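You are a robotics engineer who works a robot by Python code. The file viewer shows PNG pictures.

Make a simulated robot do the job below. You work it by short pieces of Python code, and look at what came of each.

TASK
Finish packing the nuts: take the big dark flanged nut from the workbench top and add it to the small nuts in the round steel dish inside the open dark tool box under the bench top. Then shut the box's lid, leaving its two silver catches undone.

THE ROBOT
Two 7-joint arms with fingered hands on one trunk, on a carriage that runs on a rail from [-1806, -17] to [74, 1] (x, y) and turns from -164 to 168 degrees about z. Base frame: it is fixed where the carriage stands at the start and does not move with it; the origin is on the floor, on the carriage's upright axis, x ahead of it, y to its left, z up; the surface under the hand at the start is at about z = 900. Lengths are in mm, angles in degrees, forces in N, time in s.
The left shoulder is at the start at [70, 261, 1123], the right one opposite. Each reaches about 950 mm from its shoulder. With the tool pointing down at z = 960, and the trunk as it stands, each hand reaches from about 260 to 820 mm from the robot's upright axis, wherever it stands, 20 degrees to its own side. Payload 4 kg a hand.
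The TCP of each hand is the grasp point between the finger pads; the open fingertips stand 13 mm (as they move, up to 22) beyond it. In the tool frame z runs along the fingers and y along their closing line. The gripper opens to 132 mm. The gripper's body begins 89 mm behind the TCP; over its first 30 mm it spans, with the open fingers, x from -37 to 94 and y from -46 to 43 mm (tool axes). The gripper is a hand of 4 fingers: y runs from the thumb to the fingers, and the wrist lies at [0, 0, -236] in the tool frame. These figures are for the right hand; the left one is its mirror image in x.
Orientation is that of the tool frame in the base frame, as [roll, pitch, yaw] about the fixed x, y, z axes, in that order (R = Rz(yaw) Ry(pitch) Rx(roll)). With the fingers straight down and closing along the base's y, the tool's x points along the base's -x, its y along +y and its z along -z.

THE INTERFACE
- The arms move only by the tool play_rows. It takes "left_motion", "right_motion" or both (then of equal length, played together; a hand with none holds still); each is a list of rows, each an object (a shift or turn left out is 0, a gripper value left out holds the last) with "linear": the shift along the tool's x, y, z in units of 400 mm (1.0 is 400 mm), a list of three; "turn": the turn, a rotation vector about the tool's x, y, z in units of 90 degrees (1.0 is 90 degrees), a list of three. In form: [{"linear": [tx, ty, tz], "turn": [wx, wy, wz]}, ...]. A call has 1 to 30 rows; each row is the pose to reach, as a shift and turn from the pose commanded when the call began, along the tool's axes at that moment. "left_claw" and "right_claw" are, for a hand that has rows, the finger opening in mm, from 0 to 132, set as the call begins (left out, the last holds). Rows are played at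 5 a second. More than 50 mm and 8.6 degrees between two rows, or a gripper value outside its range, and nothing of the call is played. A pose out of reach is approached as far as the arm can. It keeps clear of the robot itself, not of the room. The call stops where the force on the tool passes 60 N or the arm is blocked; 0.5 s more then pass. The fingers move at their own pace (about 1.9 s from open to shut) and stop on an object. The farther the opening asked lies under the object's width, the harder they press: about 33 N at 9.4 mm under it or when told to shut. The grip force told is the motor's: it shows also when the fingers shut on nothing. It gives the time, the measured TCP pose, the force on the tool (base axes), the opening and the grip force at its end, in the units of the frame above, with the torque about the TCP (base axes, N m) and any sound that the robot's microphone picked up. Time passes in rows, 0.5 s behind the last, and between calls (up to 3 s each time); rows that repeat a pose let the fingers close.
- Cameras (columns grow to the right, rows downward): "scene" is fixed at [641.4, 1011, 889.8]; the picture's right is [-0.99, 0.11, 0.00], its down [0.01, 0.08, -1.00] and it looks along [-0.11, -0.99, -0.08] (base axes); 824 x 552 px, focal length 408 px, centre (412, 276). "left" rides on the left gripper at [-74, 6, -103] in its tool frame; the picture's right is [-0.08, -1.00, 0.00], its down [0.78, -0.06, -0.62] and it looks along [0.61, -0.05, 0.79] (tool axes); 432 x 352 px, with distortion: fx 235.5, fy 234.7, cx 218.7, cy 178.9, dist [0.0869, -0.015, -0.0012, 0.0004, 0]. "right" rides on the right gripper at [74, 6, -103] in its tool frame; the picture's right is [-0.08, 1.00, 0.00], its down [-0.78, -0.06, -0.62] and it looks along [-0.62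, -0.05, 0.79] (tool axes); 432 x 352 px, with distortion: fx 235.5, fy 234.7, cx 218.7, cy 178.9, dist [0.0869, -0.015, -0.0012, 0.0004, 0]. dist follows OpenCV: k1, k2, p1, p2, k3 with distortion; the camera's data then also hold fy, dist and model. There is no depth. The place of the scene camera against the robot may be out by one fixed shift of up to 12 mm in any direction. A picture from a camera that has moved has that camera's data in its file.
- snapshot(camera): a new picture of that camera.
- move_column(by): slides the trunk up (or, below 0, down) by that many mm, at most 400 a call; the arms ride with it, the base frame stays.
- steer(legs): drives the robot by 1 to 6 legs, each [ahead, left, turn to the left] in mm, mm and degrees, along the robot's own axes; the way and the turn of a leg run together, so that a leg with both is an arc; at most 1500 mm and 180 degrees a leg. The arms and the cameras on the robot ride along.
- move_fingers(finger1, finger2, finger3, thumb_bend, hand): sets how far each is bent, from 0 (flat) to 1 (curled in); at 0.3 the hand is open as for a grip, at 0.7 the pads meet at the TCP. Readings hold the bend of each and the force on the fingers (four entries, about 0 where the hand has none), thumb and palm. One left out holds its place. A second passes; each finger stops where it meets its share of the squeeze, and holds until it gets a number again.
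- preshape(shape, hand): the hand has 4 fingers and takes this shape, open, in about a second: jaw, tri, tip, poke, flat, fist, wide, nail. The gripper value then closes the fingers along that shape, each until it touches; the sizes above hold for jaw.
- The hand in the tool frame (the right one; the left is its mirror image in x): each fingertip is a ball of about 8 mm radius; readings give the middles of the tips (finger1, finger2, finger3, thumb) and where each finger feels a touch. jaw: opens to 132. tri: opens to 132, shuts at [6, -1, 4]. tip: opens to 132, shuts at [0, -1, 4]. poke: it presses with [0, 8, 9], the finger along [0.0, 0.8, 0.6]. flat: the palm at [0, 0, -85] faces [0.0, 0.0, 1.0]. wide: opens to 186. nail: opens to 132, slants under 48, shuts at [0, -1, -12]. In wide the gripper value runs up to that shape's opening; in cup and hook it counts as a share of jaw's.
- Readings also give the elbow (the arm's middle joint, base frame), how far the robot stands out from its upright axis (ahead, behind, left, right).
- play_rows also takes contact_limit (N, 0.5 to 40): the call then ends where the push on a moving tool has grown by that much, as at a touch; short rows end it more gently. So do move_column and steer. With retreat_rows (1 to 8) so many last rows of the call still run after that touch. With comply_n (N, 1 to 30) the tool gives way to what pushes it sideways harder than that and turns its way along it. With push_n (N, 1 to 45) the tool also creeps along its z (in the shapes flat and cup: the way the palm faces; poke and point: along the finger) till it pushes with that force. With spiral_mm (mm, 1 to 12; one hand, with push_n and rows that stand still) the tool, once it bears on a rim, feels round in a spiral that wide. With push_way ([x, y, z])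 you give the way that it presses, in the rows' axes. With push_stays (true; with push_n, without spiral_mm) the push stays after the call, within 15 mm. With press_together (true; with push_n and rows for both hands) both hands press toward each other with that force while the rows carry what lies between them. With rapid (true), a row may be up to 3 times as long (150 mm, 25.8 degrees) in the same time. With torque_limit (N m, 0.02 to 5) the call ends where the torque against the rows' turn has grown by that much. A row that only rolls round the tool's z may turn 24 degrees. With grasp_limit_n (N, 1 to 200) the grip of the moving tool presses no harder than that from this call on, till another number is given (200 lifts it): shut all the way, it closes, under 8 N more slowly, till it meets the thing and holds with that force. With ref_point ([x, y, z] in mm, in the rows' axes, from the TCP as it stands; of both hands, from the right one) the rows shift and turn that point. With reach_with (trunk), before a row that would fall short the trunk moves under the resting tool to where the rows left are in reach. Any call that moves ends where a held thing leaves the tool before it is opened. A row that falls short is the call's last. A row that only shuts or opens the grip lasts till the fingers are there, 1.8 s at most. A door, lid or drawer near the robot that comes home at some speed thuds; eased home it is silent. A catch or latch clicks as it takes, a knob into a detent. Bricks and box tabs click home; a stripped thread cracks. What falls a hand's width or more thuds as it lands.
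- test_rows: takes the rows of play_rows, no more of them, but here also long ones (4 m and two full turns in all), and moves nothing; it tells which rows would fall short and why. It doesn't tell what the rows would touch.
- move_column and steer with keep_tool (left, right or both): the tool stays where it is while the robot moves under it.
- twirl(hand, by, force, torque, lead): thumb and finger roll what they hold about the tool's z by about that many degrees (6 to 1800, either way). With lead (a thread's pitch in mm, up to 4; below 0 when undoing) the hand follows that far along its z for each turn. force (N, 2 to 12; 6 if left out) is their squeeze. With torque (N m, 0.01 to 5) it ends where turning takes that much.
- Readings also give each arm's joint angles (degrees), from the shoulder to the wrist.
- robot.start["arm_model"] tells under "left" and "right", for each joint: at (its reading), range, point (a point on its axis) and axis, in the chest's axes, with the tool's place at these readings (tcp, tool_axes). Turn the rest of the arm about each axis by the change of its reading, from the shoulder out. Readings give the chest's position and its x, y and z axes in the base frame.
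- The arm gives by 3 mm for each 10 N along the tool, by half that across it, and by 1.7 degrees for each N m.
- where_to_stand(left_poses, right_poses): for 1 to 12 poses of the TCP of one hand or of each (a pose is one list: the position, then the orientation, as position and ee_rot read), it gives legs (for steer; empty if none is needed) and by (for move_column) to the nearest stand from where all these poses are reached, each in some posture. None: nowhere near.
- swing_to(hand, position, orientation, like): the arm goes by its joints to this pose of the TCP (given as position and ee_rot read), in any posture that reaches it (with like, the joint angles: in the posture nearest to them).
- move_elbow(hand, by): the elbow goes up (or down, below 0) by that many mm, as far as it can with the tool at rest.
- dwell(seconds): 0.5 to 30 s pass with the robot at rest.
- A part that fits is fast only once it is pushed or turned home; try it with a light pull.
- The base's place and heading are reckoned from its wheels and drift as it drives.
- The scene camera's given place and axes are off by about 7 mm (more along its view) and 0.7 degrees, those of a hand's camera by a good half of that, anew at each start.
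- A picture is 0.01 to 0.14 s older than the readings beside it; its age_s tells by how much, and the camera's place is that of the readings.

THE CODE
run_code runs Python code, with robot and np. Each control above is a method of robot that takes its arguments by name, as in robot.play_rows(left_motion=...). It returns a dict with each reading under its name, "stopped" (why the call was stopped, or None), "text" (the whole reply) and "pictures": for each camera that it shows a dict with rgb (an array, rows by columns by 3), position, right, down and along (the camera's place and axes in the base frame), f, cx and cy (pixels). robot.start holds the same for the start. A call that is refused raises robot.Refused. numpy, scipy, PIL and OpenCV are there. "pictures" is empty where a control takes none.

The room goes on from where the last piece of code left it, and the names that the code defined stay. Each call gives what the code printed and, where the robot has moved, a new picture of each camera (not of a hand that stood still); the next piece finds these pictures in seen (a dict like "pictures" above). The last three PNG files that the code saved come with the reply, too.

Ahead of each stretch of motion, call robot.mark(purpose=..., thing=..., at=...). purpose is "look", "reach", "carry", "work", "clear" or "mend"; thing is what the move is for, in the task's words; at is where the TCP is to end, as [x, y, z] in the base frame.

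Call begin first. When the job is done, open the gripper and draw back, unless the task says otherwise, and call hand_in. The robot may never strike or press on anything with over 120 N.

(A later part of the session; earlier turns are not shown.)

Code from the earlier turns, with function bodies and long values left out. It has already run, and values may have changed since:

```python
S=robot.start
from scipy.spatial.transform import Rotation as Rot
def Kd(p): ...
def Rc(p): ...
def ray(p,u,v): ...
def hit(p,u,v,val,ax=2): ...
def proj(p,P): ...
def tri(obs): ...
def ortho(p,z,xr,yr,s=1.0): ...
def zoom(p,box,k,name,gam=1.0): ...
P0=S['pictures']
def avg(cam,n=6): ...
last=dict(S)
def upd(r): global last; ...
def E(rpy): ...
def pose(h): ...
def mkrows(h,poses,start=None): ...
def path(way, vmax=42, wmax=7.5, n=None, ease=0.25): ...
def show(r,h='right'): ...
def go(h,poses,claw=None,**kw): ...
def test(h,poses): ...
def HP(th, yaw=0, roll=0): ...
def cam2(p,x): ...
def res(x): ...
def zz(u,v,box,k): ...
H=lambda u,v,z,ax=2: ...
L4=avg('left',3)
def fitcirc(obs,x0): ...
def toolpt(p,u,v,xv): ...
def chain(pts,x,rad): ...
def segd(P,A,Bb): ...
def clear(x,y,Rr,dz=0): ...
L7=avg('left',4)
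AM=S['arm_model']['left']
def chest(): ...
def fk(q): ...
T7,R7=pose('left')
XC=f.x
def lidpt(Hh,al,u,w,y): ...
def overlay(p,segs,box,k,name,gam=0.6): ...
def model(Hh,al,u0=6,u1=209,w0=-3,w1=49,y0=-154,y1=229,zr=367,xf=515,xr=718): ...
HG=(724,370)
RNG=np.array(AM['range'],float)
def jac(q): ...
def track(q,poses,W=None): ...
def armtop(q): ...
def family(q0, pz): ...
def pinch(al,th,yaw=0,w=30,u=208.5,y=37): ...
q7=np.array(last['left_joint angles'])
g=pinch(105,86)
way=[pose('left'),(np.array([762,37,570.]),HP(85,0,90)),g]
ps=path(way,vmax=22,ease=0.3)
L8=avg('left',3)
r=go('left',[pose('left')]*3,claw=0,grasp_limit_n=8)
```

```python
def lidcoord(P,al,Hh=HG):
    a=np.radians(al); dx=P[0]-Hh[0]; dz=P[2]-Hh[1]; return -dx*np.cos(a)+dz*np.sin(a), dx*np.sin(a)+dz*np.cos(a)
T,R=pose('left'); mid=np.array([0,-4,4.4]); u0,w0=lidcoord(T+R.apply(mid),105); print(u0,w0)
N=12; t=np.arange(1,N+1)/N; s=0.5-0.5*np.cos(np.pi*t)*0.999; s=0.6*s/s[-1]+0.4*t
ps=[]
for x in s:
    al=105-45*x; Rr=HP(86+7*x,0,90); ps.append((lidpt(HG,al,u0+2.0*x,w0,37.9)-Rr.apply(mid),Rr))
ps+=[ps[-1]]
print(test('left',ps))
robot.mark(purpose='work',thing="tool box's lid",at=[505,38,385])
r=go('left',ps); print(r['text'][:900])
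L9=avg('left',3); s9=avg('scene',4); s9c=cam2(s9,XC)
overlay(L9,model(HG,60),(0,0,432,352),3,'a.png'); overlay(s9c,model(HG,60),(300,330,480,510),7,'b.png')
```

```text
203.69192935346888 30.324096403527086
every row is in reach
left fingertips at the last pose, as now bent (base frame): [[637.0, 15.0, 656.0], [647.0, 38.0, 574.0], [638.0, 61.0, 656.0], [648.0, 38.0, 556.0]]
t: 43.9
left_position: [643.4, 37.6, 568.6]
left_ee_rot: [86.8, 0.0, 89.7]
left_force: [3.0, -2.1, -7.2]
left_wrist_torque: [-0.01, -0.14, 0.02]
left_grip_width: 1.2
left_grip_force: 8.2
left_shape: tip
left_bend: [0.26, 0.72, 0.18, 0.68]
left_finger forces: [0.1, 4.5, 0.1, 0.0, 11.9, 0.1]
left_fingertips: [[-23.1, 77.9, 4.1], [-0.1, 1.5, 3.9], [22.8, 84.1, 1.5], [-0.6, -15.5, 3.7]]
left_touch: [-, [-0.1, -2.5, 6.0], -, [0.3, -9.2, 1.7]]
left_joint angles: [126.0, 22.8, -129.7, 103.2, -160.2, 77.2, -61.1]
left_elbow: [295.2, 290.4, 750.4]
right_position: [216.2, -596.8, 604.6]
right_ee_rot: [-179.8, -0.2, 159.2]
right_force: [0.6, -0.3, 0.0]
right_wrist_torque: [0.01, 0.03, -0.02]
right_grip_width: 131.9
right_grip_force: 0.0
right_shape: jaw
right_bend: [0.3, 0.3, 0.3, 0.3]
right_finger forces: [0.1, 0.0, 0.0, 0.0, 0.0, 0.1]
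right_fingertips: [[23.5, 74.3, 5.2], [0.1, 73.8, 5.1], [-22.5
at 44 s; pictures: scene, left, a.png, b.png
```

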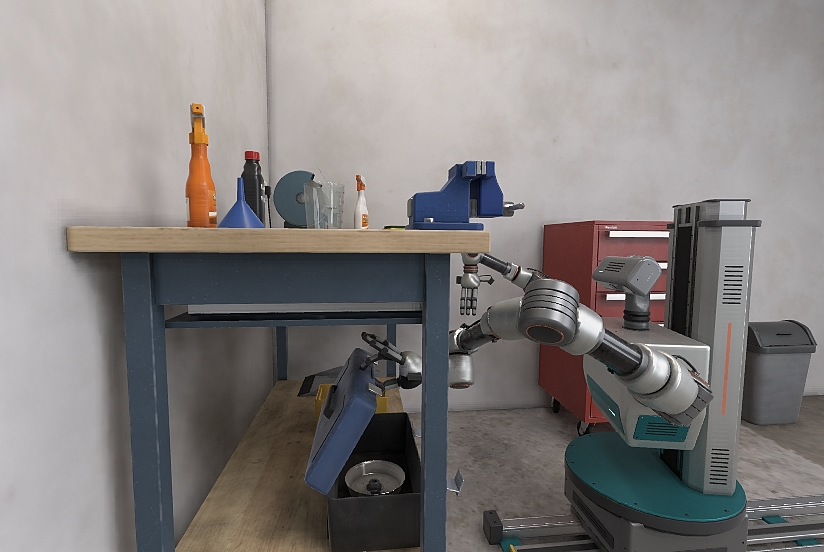

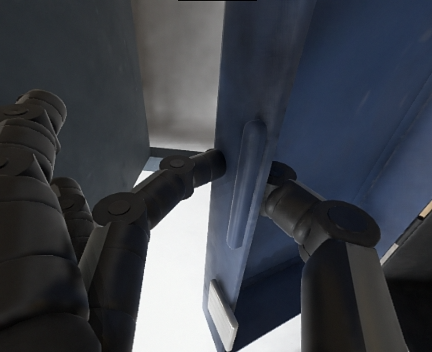

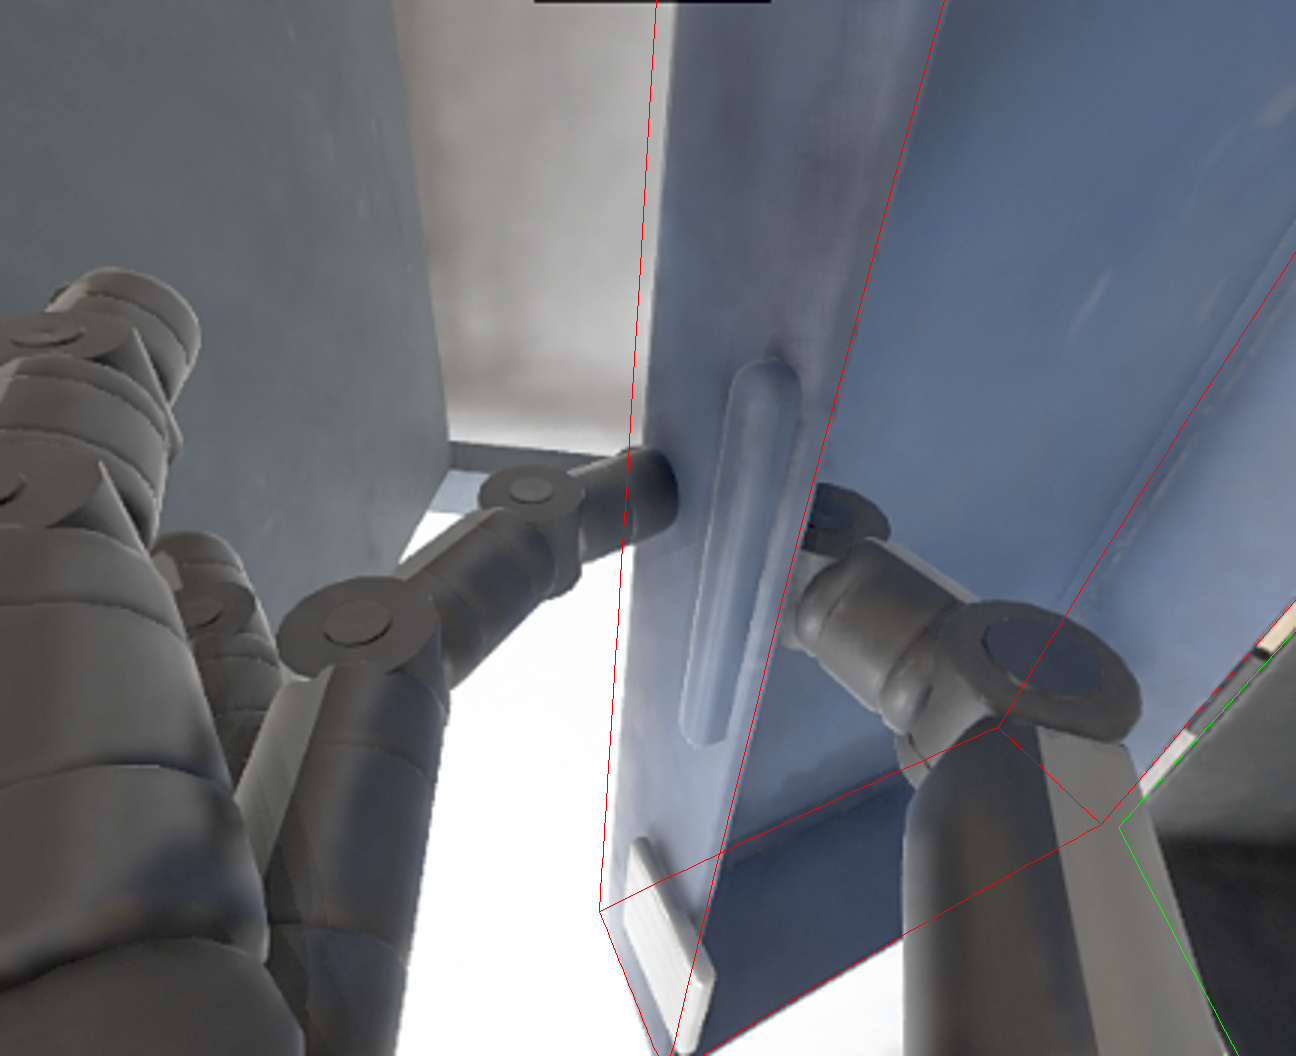

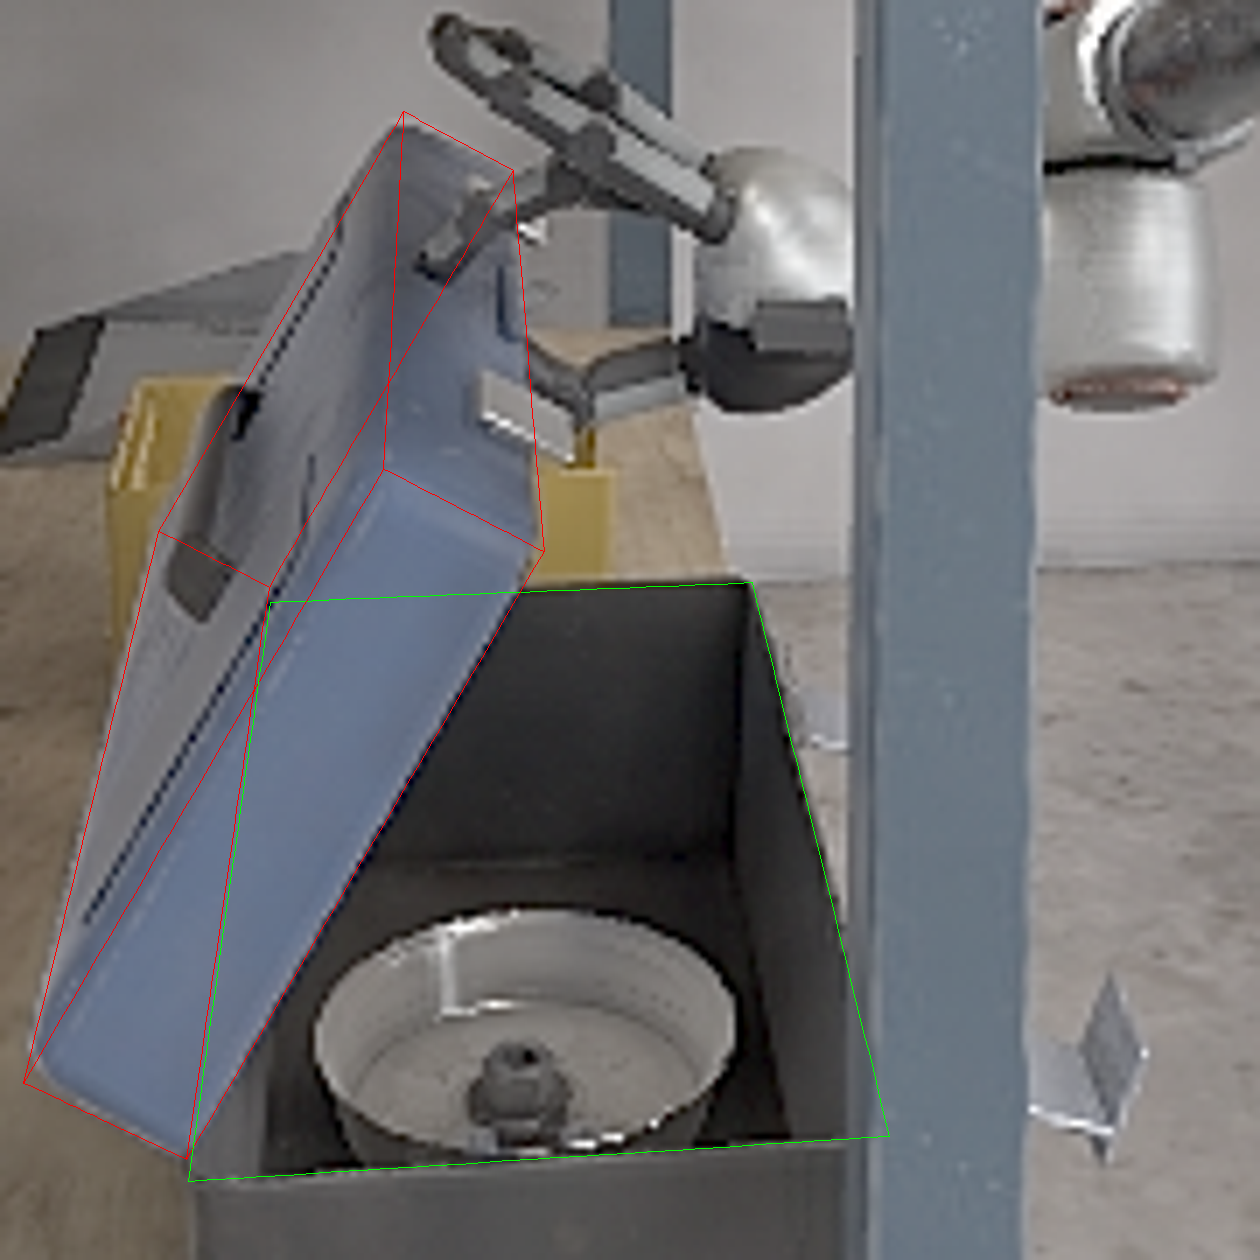

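```python
print([l for l in r['text'].split('\n') if 'mean' in l or 'sound' in l])
def toolpt2(p,T,R,u,v,xv):
    o=R.inv().apply(p['position']-T); d=R.inv().apply(ray(p,u,v)); return (o+d*(xv-o[0])/d[0])[1:]
T9,R9=pose('left')
for nm,p,TT,RR,pp in [('c37',L7,T7,R7,[(902,527),(1135,683),(389,486),(211,642)]),('c0',L9,T9,R9,[(828,520),(1042,660),(531,490),(356,623)]),('c132',P0['left'],np.array(S['left_position']),E(S['left_ee_rot']),[(1148,541),(1190,707)])]:
    print(nm,[toolpt2(p,TT,RR,*zz(u,v,(0,0),3),-10) for u,v in pp])
for t in (last['left_fingertips'][1],last['left_fingertips'][3]): print('tip in lid coords',lidcoord(T9+R9.apply(t),60))
# lid features by two views
B9=(300,330)
kp=tri([(L9,*zz(690,1050,(0,0),3)),(s9c,*zz(574,462,B9,7))]); print('keeper corner',kp,lidcoord(kp[0],60),'was',lidcoord(np.array([766.5,168.6,580.3]),105))
for nm,(u,v),y in [('rib far end',(768,362),0),('rib near end',(705,745),75)]: print(nm,hit(L9,*zz(u,v,(0,0),3),y,1),lidcoord(hit(L9,*zz(u,v,(0,0),3),y,1),60))
# planes through the rim edge seen from L7, L8, L9 (lid coords)
def edge_line(p,uv1,uv2,al,y=37):
    n=np.cross(ray(p,*zz(*uv1,(0,0),3)),ray(p,*zz(*uv2,(0,0),3))); o=p['position']
    f=lambda u,w:(lidpt(HG,al,u,w,y)-o)@n
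    c=f(0,0); a=f(1,0)-c; b=f(0,1)-c; k=np.hypot(a,b); return np.array([a,b,c])/k
l8=edge_line(L8,(630,0),(604,800),105); l9=edge_line(L9,(945,0),(728,850),60); l7=edge_line(L7,(488,0),(533,790),105)
print(l7,l8,l9); print('edge from 8 and 9',np.linalg.solve([l8[:2],l9[:2]],[-l8[2],-l9[2]]),'7,8',np.linalg.solve([l8[:2],l7[:2]],[-l8[2],-l7[2]]))
```

```text
[]
c37 [array([-36.2, -14.4]), array([-56.1, -43.7]), array([ 42.8, -11.9]), array([ 52.6, -44.8])]
c0 [array([-25.7, -13.6]), array([-47.1, -40.8]), array([ 20.7, -10.6]), array([ 37.1, -41. ])]
c132 [array([-76.1, -14. ]), array([-62.8, -47. ])]
tip in lid coords (np.float64(211.87338942331894), np.float64(33.65525477847791))
tip in lid coords (np.float64(196.79092014418333), np.float64(25.80954328935276))
keeper corner (array([604.7, 164.4, 549.3]), [array([-0.6, -1.6]), array([0.4, 0.3])]) (np.float64(214.89282725836648), np.float64(-13.69533071434931)) was (np.float64(214.13401068544817), np.float64(-13.37779756777472))
rib far end [624.4   0.  556.9] (np.float64(211.66321286058087), np.float64(7.194623181367987))
rib near end [622.2  75.  555.7] (np.float64(211.72644658884508), np.float64(4.708831888747838))
[   1.    -0.2 -206.4] [   1.    -0.2 -205.2] [   0.7    0.7 -146.8]
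edge from 8 and 9 [209.4  -4.5] 7,8 [  -44.7 -1121.1]
at 44 s; pictures: none, as the robot has not moved
```

```python
def thumb(c):
    cs=[-3,36.7,132]
    P=np.array([[[-10,4],[-23,-13],[-45,-40.5]],[[-27.1,2.8],[-36.2,-14.4],[-56.1,-43.7]],[[-76,4],[-76.1,-14],[-62.8,-47]]],float)
    P[2,2]=[-75,-48]
    return np.vstack([[[np.interp(c,cs,P[:,i,j]) for j in range(2)] for i in range(3)],[[-36,-87]]])
def finger(c):
    cs=[-3,36.7,132]
    P=np.array([[[6,4.5],[24,-11],[39,-41.5]],[[26.7,4.9],[42.8,-11.9],[52.6,-44.8]],[[74,5],[76,-14],[62,-47]]],float)
    return np.vstack([[[np.interp(c,cs,P[:,i,j]) for j in range(2)] for i in range(3)],[[33,-87]]])
def balls(J):
    b=np.array(chain([tuple(x) for x in J],0,[8,9,10,11])); return b
def rectd(u,w,u0,u1,w0,w1): return np.hypot(np.maximum(np.maximum(u0-u,u-u1),0),np.maximum(np.maximum(w0-w,w-w1),0))
def lid_d(T,R,b,al,UO=207):
    W=T+R.apply(b[:,:3]); u,w=lidcoord(W.T,al)
    d=np.minimum(rectd(u,w,UO-3,UO,-3.5,49),rectd(u,w,6,UO,46,49)); d=np.minimum(d,np.hypot(u-UO-1.5,w-6)-5)
    return (d-b[:,3]).min()
def rest(T,R,c,al0):
    b=balls(thumb(c)); al=al0
    while lid_d(T,R,b,al)<0 and al<al0+8: al+=0.1
    while lid_d(T,R,b,al-0.1)>0 and al>0: al-=0.1
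    return al
def on_thumb(al,th,c,s,off=0,y=37.6):
    # pose in which the lid's rim edge lies on the thumb, s mm from the tip's middle
    J=thumb(c); L=np.r_[0,np.cumsum(np.linalg.norm(np.diff(J,axis=0),axis=1))]
    P=lambda s:np.array([np.interp(s,L,J[:,j]) for j in range(2)])
    d=P(max(s-6,0))-P(s+6); d/=np.linalg.norm(d); n=np.array([d[1],-d[0]])
    q=P(s)+n*(np.interp(s,L,[8,9,10,11])+off); R=HP(th,0,90)
    return lidpt(HG,al,204.5,-3.5,y)-R.apply([0,q[0],q[1]]),R
N=16; t=np.arange(1,N+1)/N
als=np.interp(np.arange(1,N+1),[0,1,2,3,4,5,6,12,13,14,15,16],[59.5,59,57.8,56,53.5,50.3,46.3,19,15,11.8,9.3,8])
ps=[];al=59.5
for i,a in enumerate(als):
    c=min(64,max(0,(i+1)*0.2*70-2)); th=np.interp(a,[8,35,59.5],[80,82,93]); s=np.interp(a,[8,30,48,59.5],[11,21,30,30]); off=np.interp(a,[8,35,55,59.5],[0,0.5,2.5,2.5])
    T_,R_=on_thumb(a,th,c,s,off); ps.append((T_,R_))
    al=rest(T_,R_,c,al); tip=T_+R_.apply(np.r_[0,thumb(c)[0]])
    print(round(a,1),'c',round(c),T_,'th',round(th),'rest',round(al,1),'tip',np.array(lidcoord(tip,al)),tip[[0,2]],'finger gap',round(lid_d(T_,R_,balls(finger(c)),al),1))
print(pose('left')[0]); print(test('left',ps))
for q in track(last['left_joint angles'],ps)[::3]: print(q)
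```

```text
59.0 c 12 [642.6  37.6 569.1] th 93 rest 67.6 tip [198.4  -1.6] [646.9 552.8] finger gap 5.4
57.8 c 26 [640.   37.6 571.2] th 92 rest 65.1 tip [195.9   2.7] [644.  548.8] finger gap 17.9
56.0 c 40 [635.7  37.6 571.8] th 91 rest 52.6 tip [189.   37.8] [639.2 543.1] finger gap 28.2
53.5 c 54 [629.   37.6 570.8] th 90 rest 51.0 tip [185.9  32.4] [632.2 534.9] finger gap 36.5
50.3 c 64 [620.9  37.6 566.5] th 89 rest 48.9 tip [183.3  26.1] [623.2 525.3] finger gap 40.5
46.3 c 64 [610.7  37.6 555.9] th 87 rest 45.5 tip [181.9  21.4] [611.7 514.7] finger gap 36.1
41.8 c 64 [598.7  37.6 542.7] th 85 rest 41.4 tip [181.2  15.5] [598.3 501.5] finger gap 31.2
37.2 c 64 [587.7  37.6 528.7] th 83 rest 37.0 tip [181.1  10.7] [585.8 487.5] finger gap 27.6
32.6 c 64 [577.   37.6 514.3] th 82 rest 32.6 tip [181.8   6.2] [574.2 473.2] finger gap 24.8
28.1 c 64 [566.9  37.6 499.5] th 81 rest 28.1 tip [182.8   2.6] [564.  458.4] finger gap 22.9
23.5 c 64 [558.2  37.6 484.2] th 81 rest 23.6 tip [184.2  -0.6] [555.  443.1] finger gap 21.5
19.0 c 64 [550.6  37.6 468.6] th 81 rest 19.1 tip [186.   -3.5] [547.1 427.6] finger gap 20.0
15.0 c 64 [544.9  37.6 454.6] th 81 rest 15.1 tip [187.8  -5.6] [541.3 413.6] finger gap 18.6
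11.8 c 64 [541.1  37.6 443.2] th 80 rest 11.9 tip [189.4  -7. ] [537.3 402.2] finger gap 17.3
9.3 c 64 [538.6  37.6 434.3] th 80 rest 9.4 tip [190.6  -8. ] [534.6 393.2] finger gap 16.3
8.0 c 64 [537.4  37.6 429.6] th 80 rest 8.1 tip [191.3  -8.5] [533.4 388.6] finger gap 15.8
[643.4  37.6 568.6]
every row is in reach
left fingertips at the last pose, as now bent (base frame): [[555.0, 15.0, 506.0], [542.0, 38.0, 431.0], [554.0, 61.0, 512.0], [539.0, 38.0, 414.0]]
[ 126.2   22.8 -129.6  103.4 -159.5   77.3  -61.4]
[ 127.9   23.5 -128.9  105.4 -155.9   77.1  -62.8]
[ 128.2   24.1 -128.1  110.1 -151.2   78.7  -62.8]
[ 125.8   23.4 -128.   115.2 -150.2   82.9  -59.6]
[ 121.4   21.7 -129.   118.5 -152.8   88.   -55. ]
[ 118.6   20.6 -129.7  119.1 -154.5   90.   -52.8]
at 44 s; pictures: scene
```

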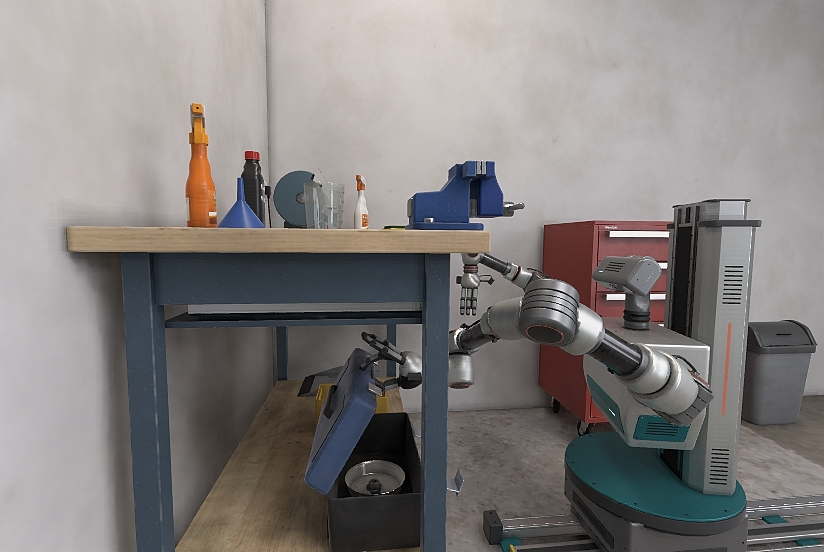

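```python
ps=[];al=59.5; CO=60
for i,a in enumerate(als):
    c=min(CO,max(0,(i+1)*0.2*70-2)); th=np.interp(a,[8,35,59.5],[80,82,93]); s=np.interp(a,[8,30,48,59.5],[11,21,30,30]); off=np.interp(a,[8,35,50,56,59.5],[0,0.5,2,4.5,6])
    T_,R_=on_thumb(a,th,c,s,off); ps.append((T_,R_))
print(np.array([p for p,_ in ps[:6]]))
r=go('left',ps,claw=CO); print(r['text'][:620]); print([l for l in r['text'].split('\n') if 'sound' in l or 'hear' in l])
L10=avg('left',3); s10=cam2(avg('scene',4),XC)
overlay(L10,model(HG,8.1),(0,0,432,352),3,'a.png'); overlay(s10,model(HG,8.1),(320,370,500,530),7,'b.png')
```

```text
[[644.7  37.6 566.5]
 [641.7  37.6 569. ]
 [636.8  37.6 570.2]
 [629.5  37.6 569.9]
 [620.9  37.6 565.1]
 [610.7  37.6 554.6]]
t: 47.6
left_position: [537.7, 38.8, 428.4]
left_ee_rot: [99.6, 0.0, 89.9]
left_force: [1.8, -0.1, -3.8]
left_wrist_torque: [-0.03, -0.14, 0.0]
left_grip_width: 62.5
left_grip_force: 0.0
left_shape: tip
left_bend: [0.0, 0.52, 0.02, 0.5]
left_finger forces: [0.0, 0.1, 0.0, 0.0, 2.6, 0.0]
left_fingertips: [[-23.3, 103.0, -12.9], [-0.1, 36.7, 4.9], [23.3, 100.2, -9.7], [0.4, -42.3, 2.5]]
left_touch: [-, -, -, [-0.2, -38.3, -15.5]]
left_joint angles: [118.5, 20.4, -130.1, 119.0, -154.9, 90.1, -52.5]
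left_elbow: [319.5, 267.9, 713.7]
right_position: [215.9, -596.7, 605.0]
right_ee_rot: [-179.7, -0.3, 159.3]
right_forc
[]
at 48 s; pictures: scene, left, a.png, b.png
```

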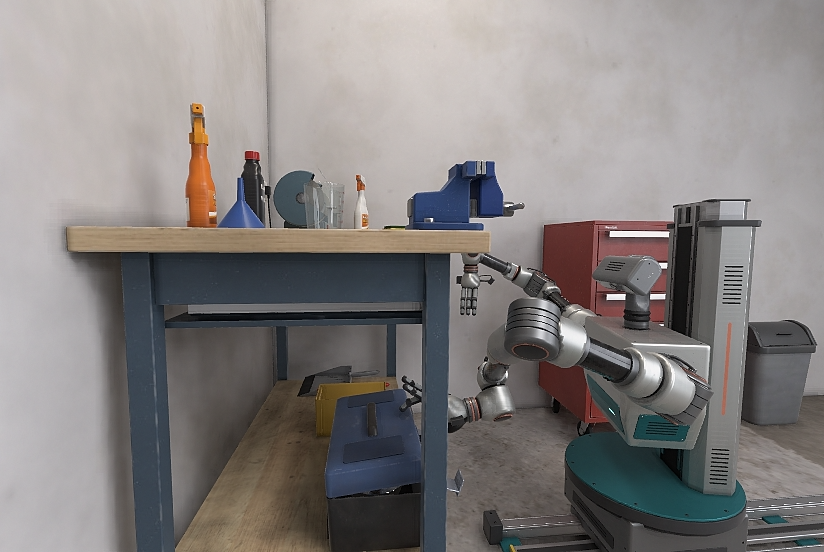

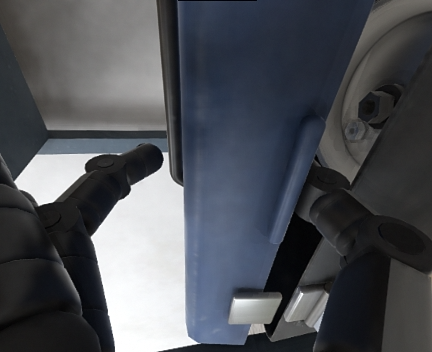

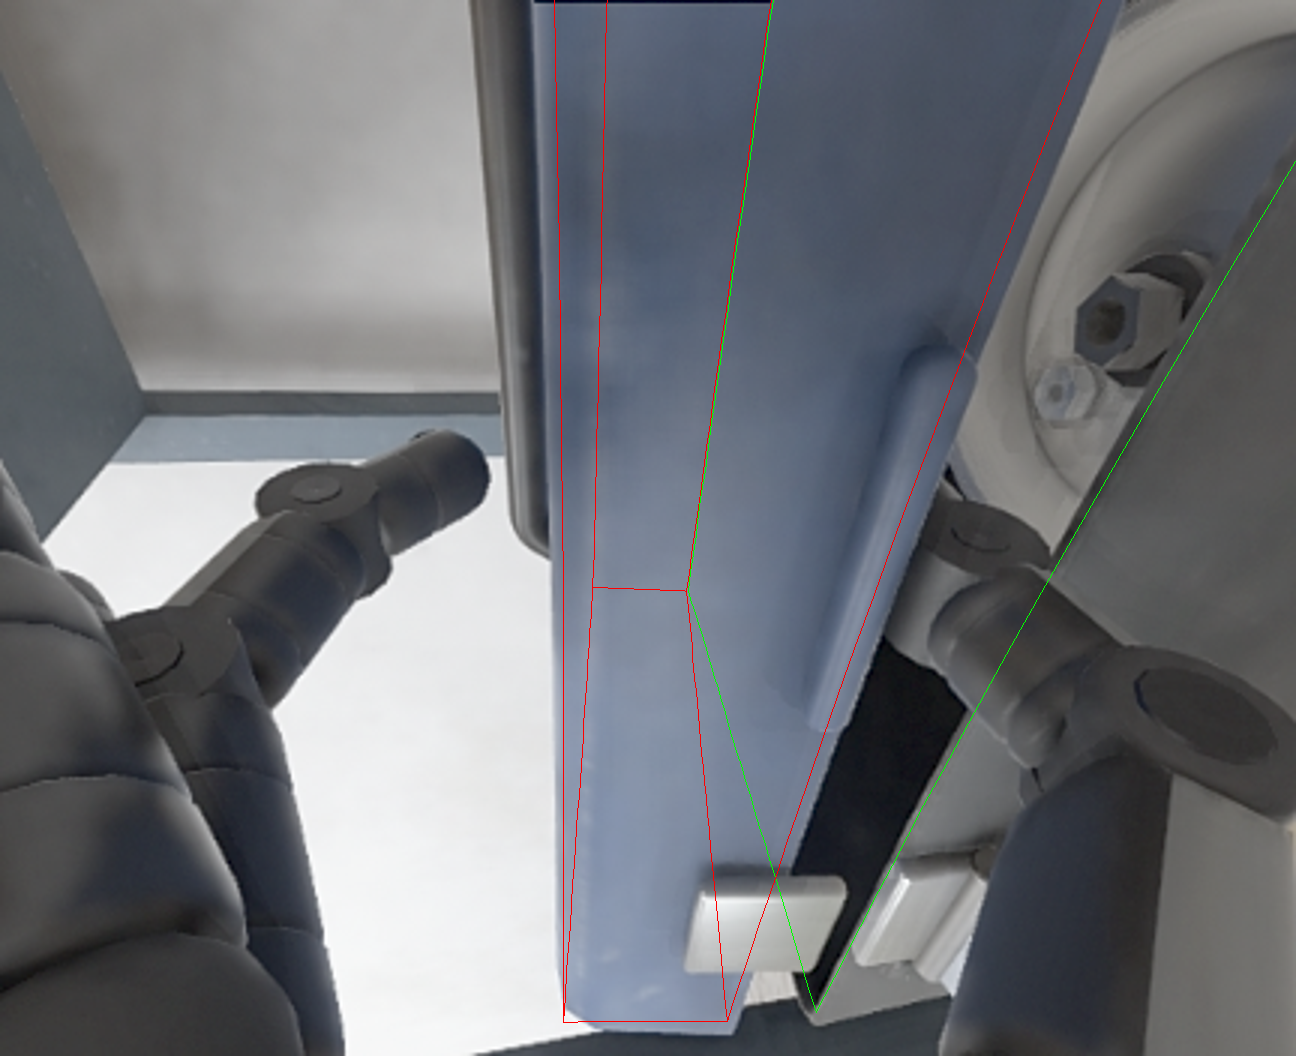

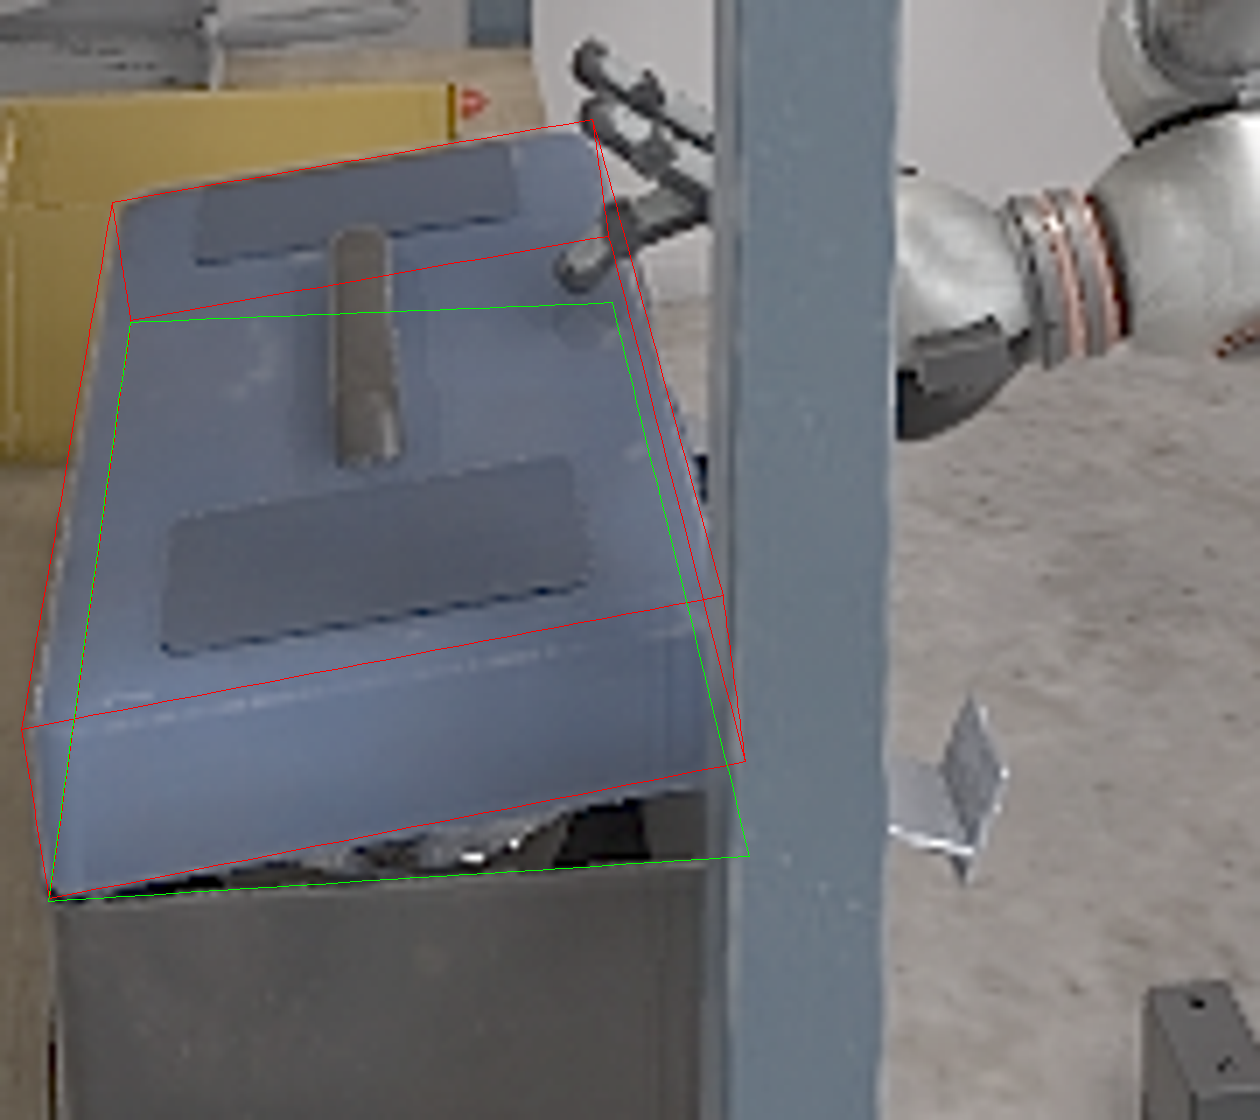

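```python
zoom(L10,(250,30,432,352),3.5,'a.png',0.5)
def edge_xz(p,uv1,uv2,y=38):
    n=np.cross(ray(p,*zz(*uv1,(0,0),3)),ray(p,*zz(*uv2,(0,0),3))); o=p['position']
    k=np.hypot(n[0],n[2]); return np.array([n[0],n[2],n[1]*y-n@o])/k
a4=edge_xz(L4,(400,816),(870,812)); a10=edge_xz(L10,(1296,158),(900,850))
print(a4,a10,np.linalg.solve([a4[:2],a10[:2]],[-a4[2],-a10[2]]))
T,R=pose('left'); ft=last['left_fingertips']
print('thumb tip',T+R.apply(ft[3]),'finger',T+R.apply(ft[1]))
print('finger tip px pred',(proj(L10,T+R.apply(ft[1]))+0.5)*3, 'L7 thumb',(proj(L7,T7+R7.apply([0.4,-27.1,2.8]))+0.5)*3,'L7 finger',(proj(L7,T7+R7.apply([0.3,26.7,4.9]))+0.5)*3)
le=edge_xz(L10,(1125,0),(790,872)); print('lid edge z at x=515,517',[-(le[2]+le[0]*x)/le[1] for x in(515,517)])
```

```text
[ -0.9   0.5 290.2] [   0.7    0.7 -628.1] [514.2 368. ]
thumb tip [533.1  39.2 386.3] finger [548.7  38.7 463.8]
finger tip px pred [[465.4 475.3]] L7 thumb [[810.2 512.3]] L7 finger [[517.  487.2]]
lid edge z at x=515,517 [np.float64(394.80697182145053), np.float64(393.3213978560282)]
at 48 s; pictures: a.png
```

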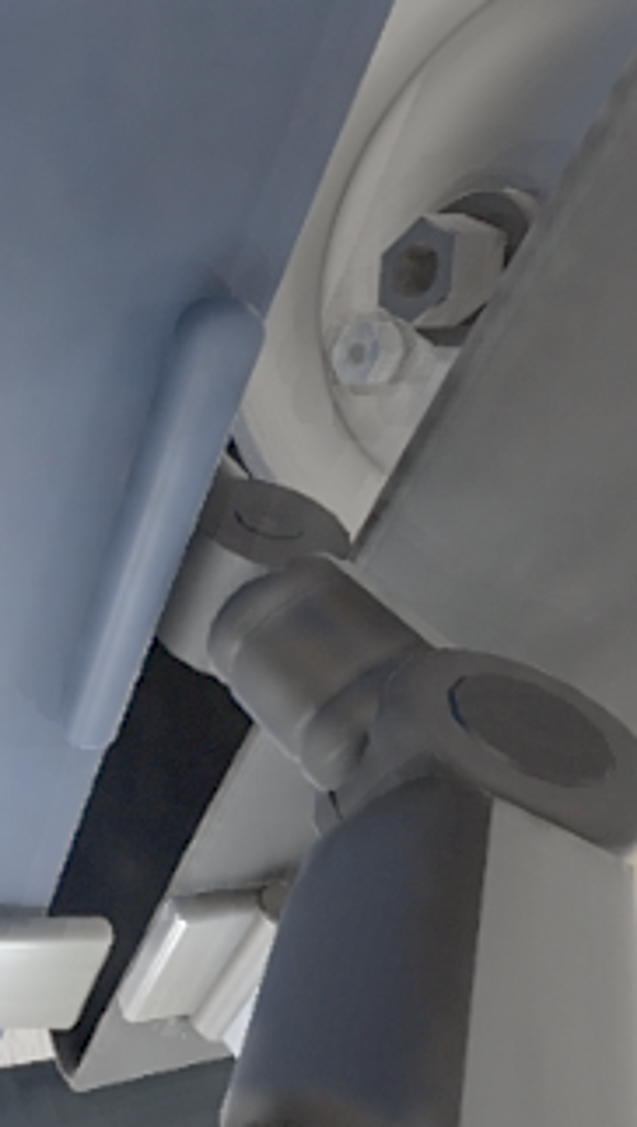

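```python
T,R=pose('left'); tip0=T+R.apply(last['left_fingertips'][3])
tp=[(529.5,383.6),(525,380.8),(520.5,378.8),(516.2,377.6),(512.5,376.9),(509.8,375.7),(507.8,374),(506.5,372),(505.7,369.8),(505.4,367.5),(505.3,365),(505,362),(503.5,358.5)]
ps=[(T+np.array([x-tip0[0],0,z-tip0[2]]),R) for x,z in tp]
robot.mark(purpose='work',thing="tool box's lid",at=ps[-1][0].tolist())
r=go('left',ps,contact_limit=10); print(r['text'][:720]); print([l for l in r['text'].split('\n') if 'sound' in l or 'hear' in l or 'micro' in l])
L11=avg('left',3); s11=cam2(avg('scene',4),XC)
overlay(L11,model(HG,0),(0,0,432,352),3,'a.png'); overlay(s11,model(HG,0),(320,380,500,552),7,'b.png')
```

```text
t: 50.7
left_position: [508.1, 37.9, 414.1]
left_ee_rot: [99.6, 0.0, 89.9]
left_force: [-4.1, -0.7, 11.7]
left_wrist_torque: [0.07, 0.07, -0.01]
left_grip_width: 59.4
left_grip_force: 0.0
left_shape: tip
left_bend: [0.0, 0.52, 0.02, 0.52]
left_finger forces: [0.1, 0.1, 0.0, 0.0, 17.0, 0.0]
left_fingertips: [[-23.3, 103.0, -12.9], [-0.1, 36.7, 4.9], [23.3, 101.1, -11.8], [0.0, -38.2, 3.5]]
left_touch: [-, -, -, [4.8, -40.4, 11.5]]
left_joint angles: [116.3, 18.8, -129.9, 122.8, -155.4, 95.6, -49.6]
left_elbow: [321.6, 257.0, 701.1]
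right_position: [215.6, -597.7, 606.4]
right_ee_rot: [-180.0, -0.1, 159.3]
right_force: [-0.7, -0.1, 0.2]
right_wrist_torque: [-0.01, 0.0, -0.01]
right_grip_width: 131.9
right_grip_fo
[]
at 51 s; pictures: scene, left, a.png, b.png
```

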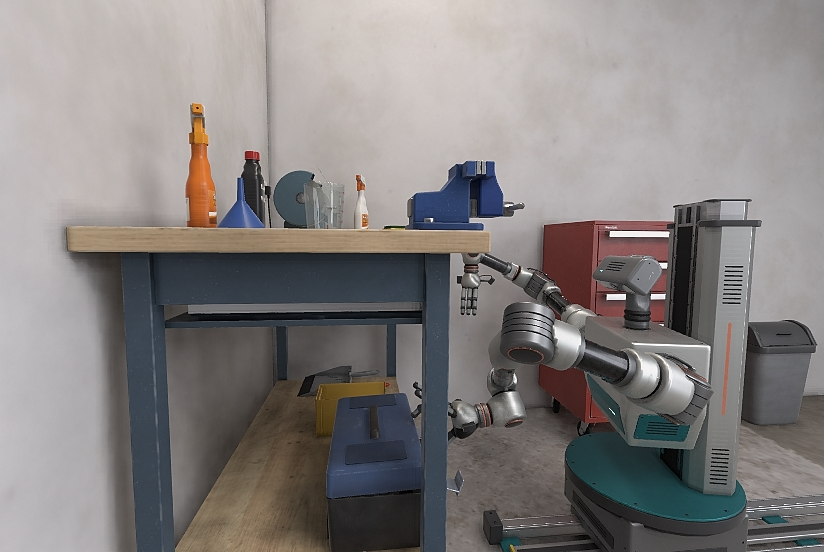

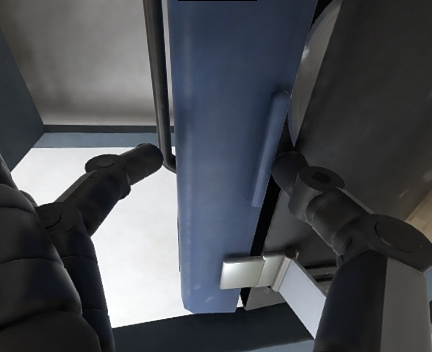

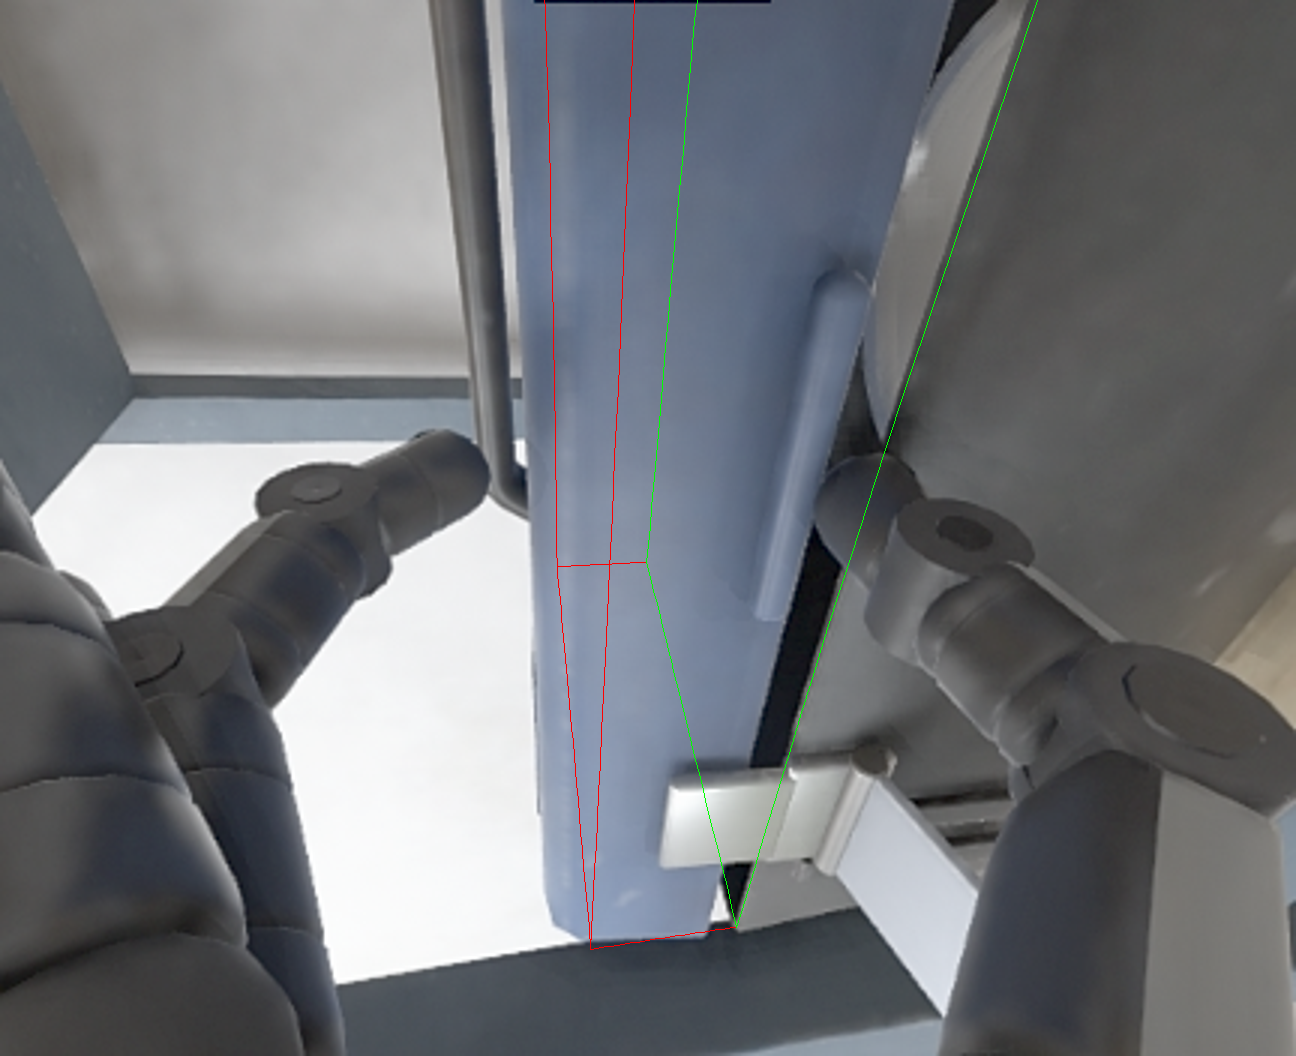

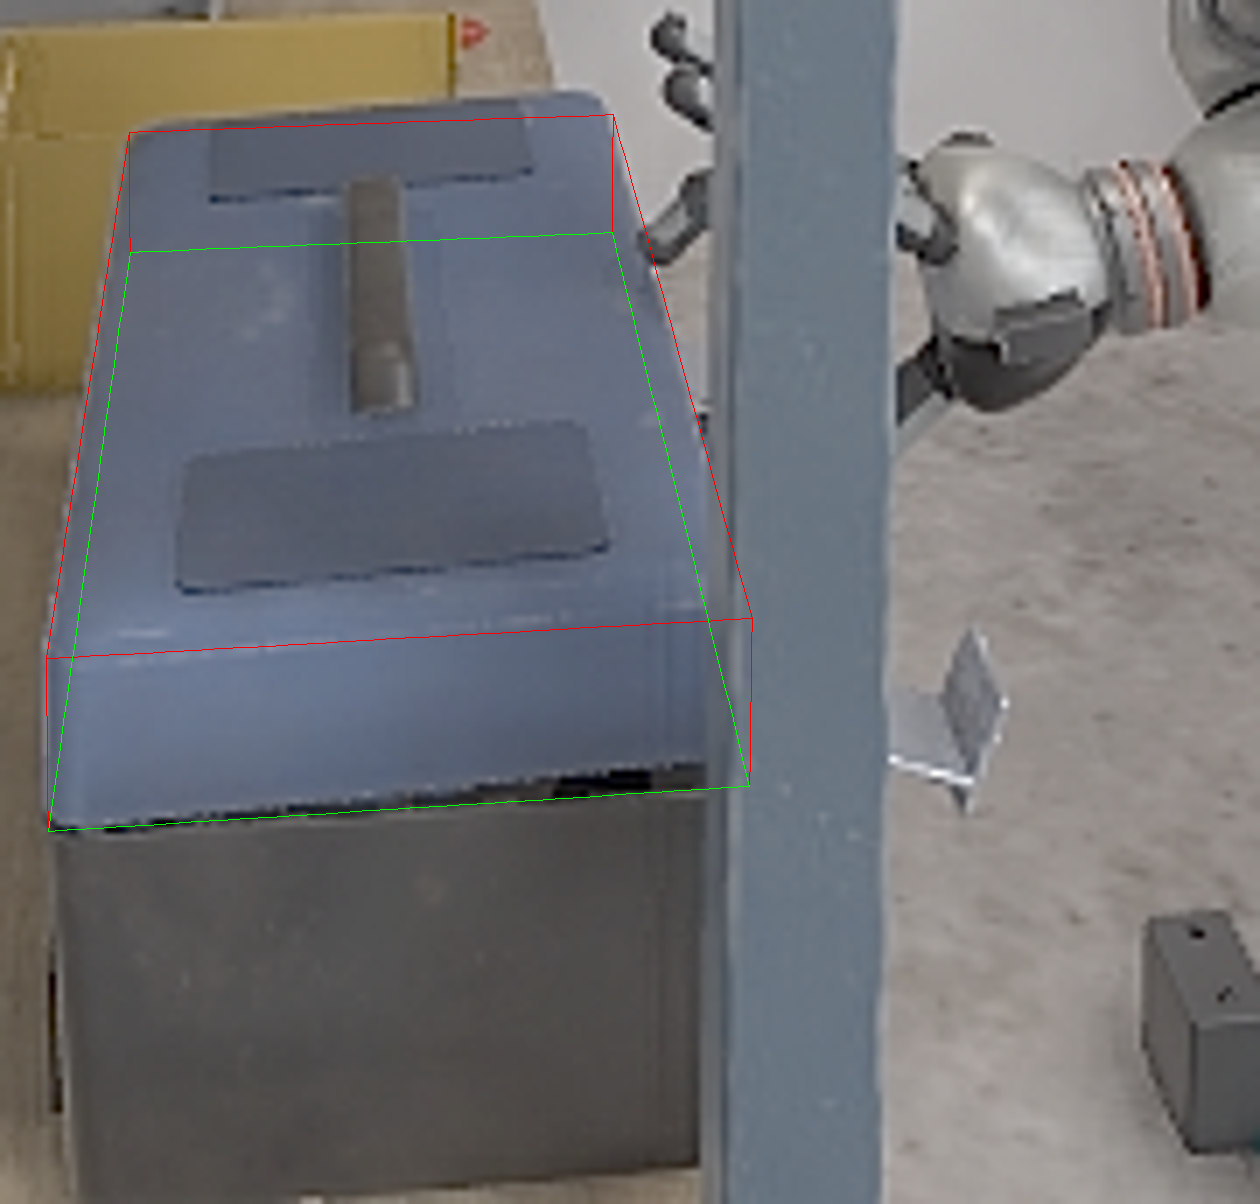

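```python
print(r['stopped'])
T,R=pose('left')
d=[(-1.2,1.2),(-2.4,1.2),(-3.0,0),(-3.2,-2),(-3.3,-4.5),(-3.4,-7),(-3.6,-9.5),(-4.2,-12),(-5.5,-14.5)]
ps=[(T+np.array([a,0,b]),R) for a,b in d]
r=go('left',ps,contact_limit=18); print(r['stopped']); print(r['text'][:520]); print([l for l in r['text'].split('\n') if 'sound' in l or 'hear' in l or 'micro' in l], [k for k in r if 'sound' in k])
L12=avg('left',3); s12=cam2(avg('scene',4),XC)
zoom(L12,(0,0,432,352),3,'a.png',0.6); overlay(s12,model(HG,0),(320,380,500,552),7,'b.png')
```

```text
stopped in row 13 (left hand): the force on the tool changed by as much as was asked; the commanded pose now lies on the row's line, as far along as the tool got
None
t: 53.7
left_position: [504.3, 37.9, 393.5]
left_ee_rot: [99.7, 0.0, 89.9]
left_force: [-0.2, -0.1, 1.9]
left_wrist_torque: [0.02, -0.03, 0.0]
left_grip_width: 62.9
left_grip_force: 0.0
left_shape: tip
left_bend: [0.0, 0.51, 0.02, 0.51]
left_finger forces: [0.0, 1.7, 0.0, 0.1, 0.0, 0.0]
left_fingertips: [[-23.3, 103.0, -12.9], [-0.3, 39.7, 4.7], [23.3, 101.1, -11.8], [0.1, -40.2, 3.3]]
left_touch: [-, [0.1, 34.1, 9.2], -, -]
left_joint angles: [113.9, 17.8, -130.8, 122.5, -157.1, 97.1, -48.0]
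left_elbow: [331.5, 25
['heard: click'] []
at 54 s; pictures: scene, left, a.png, b.png
```

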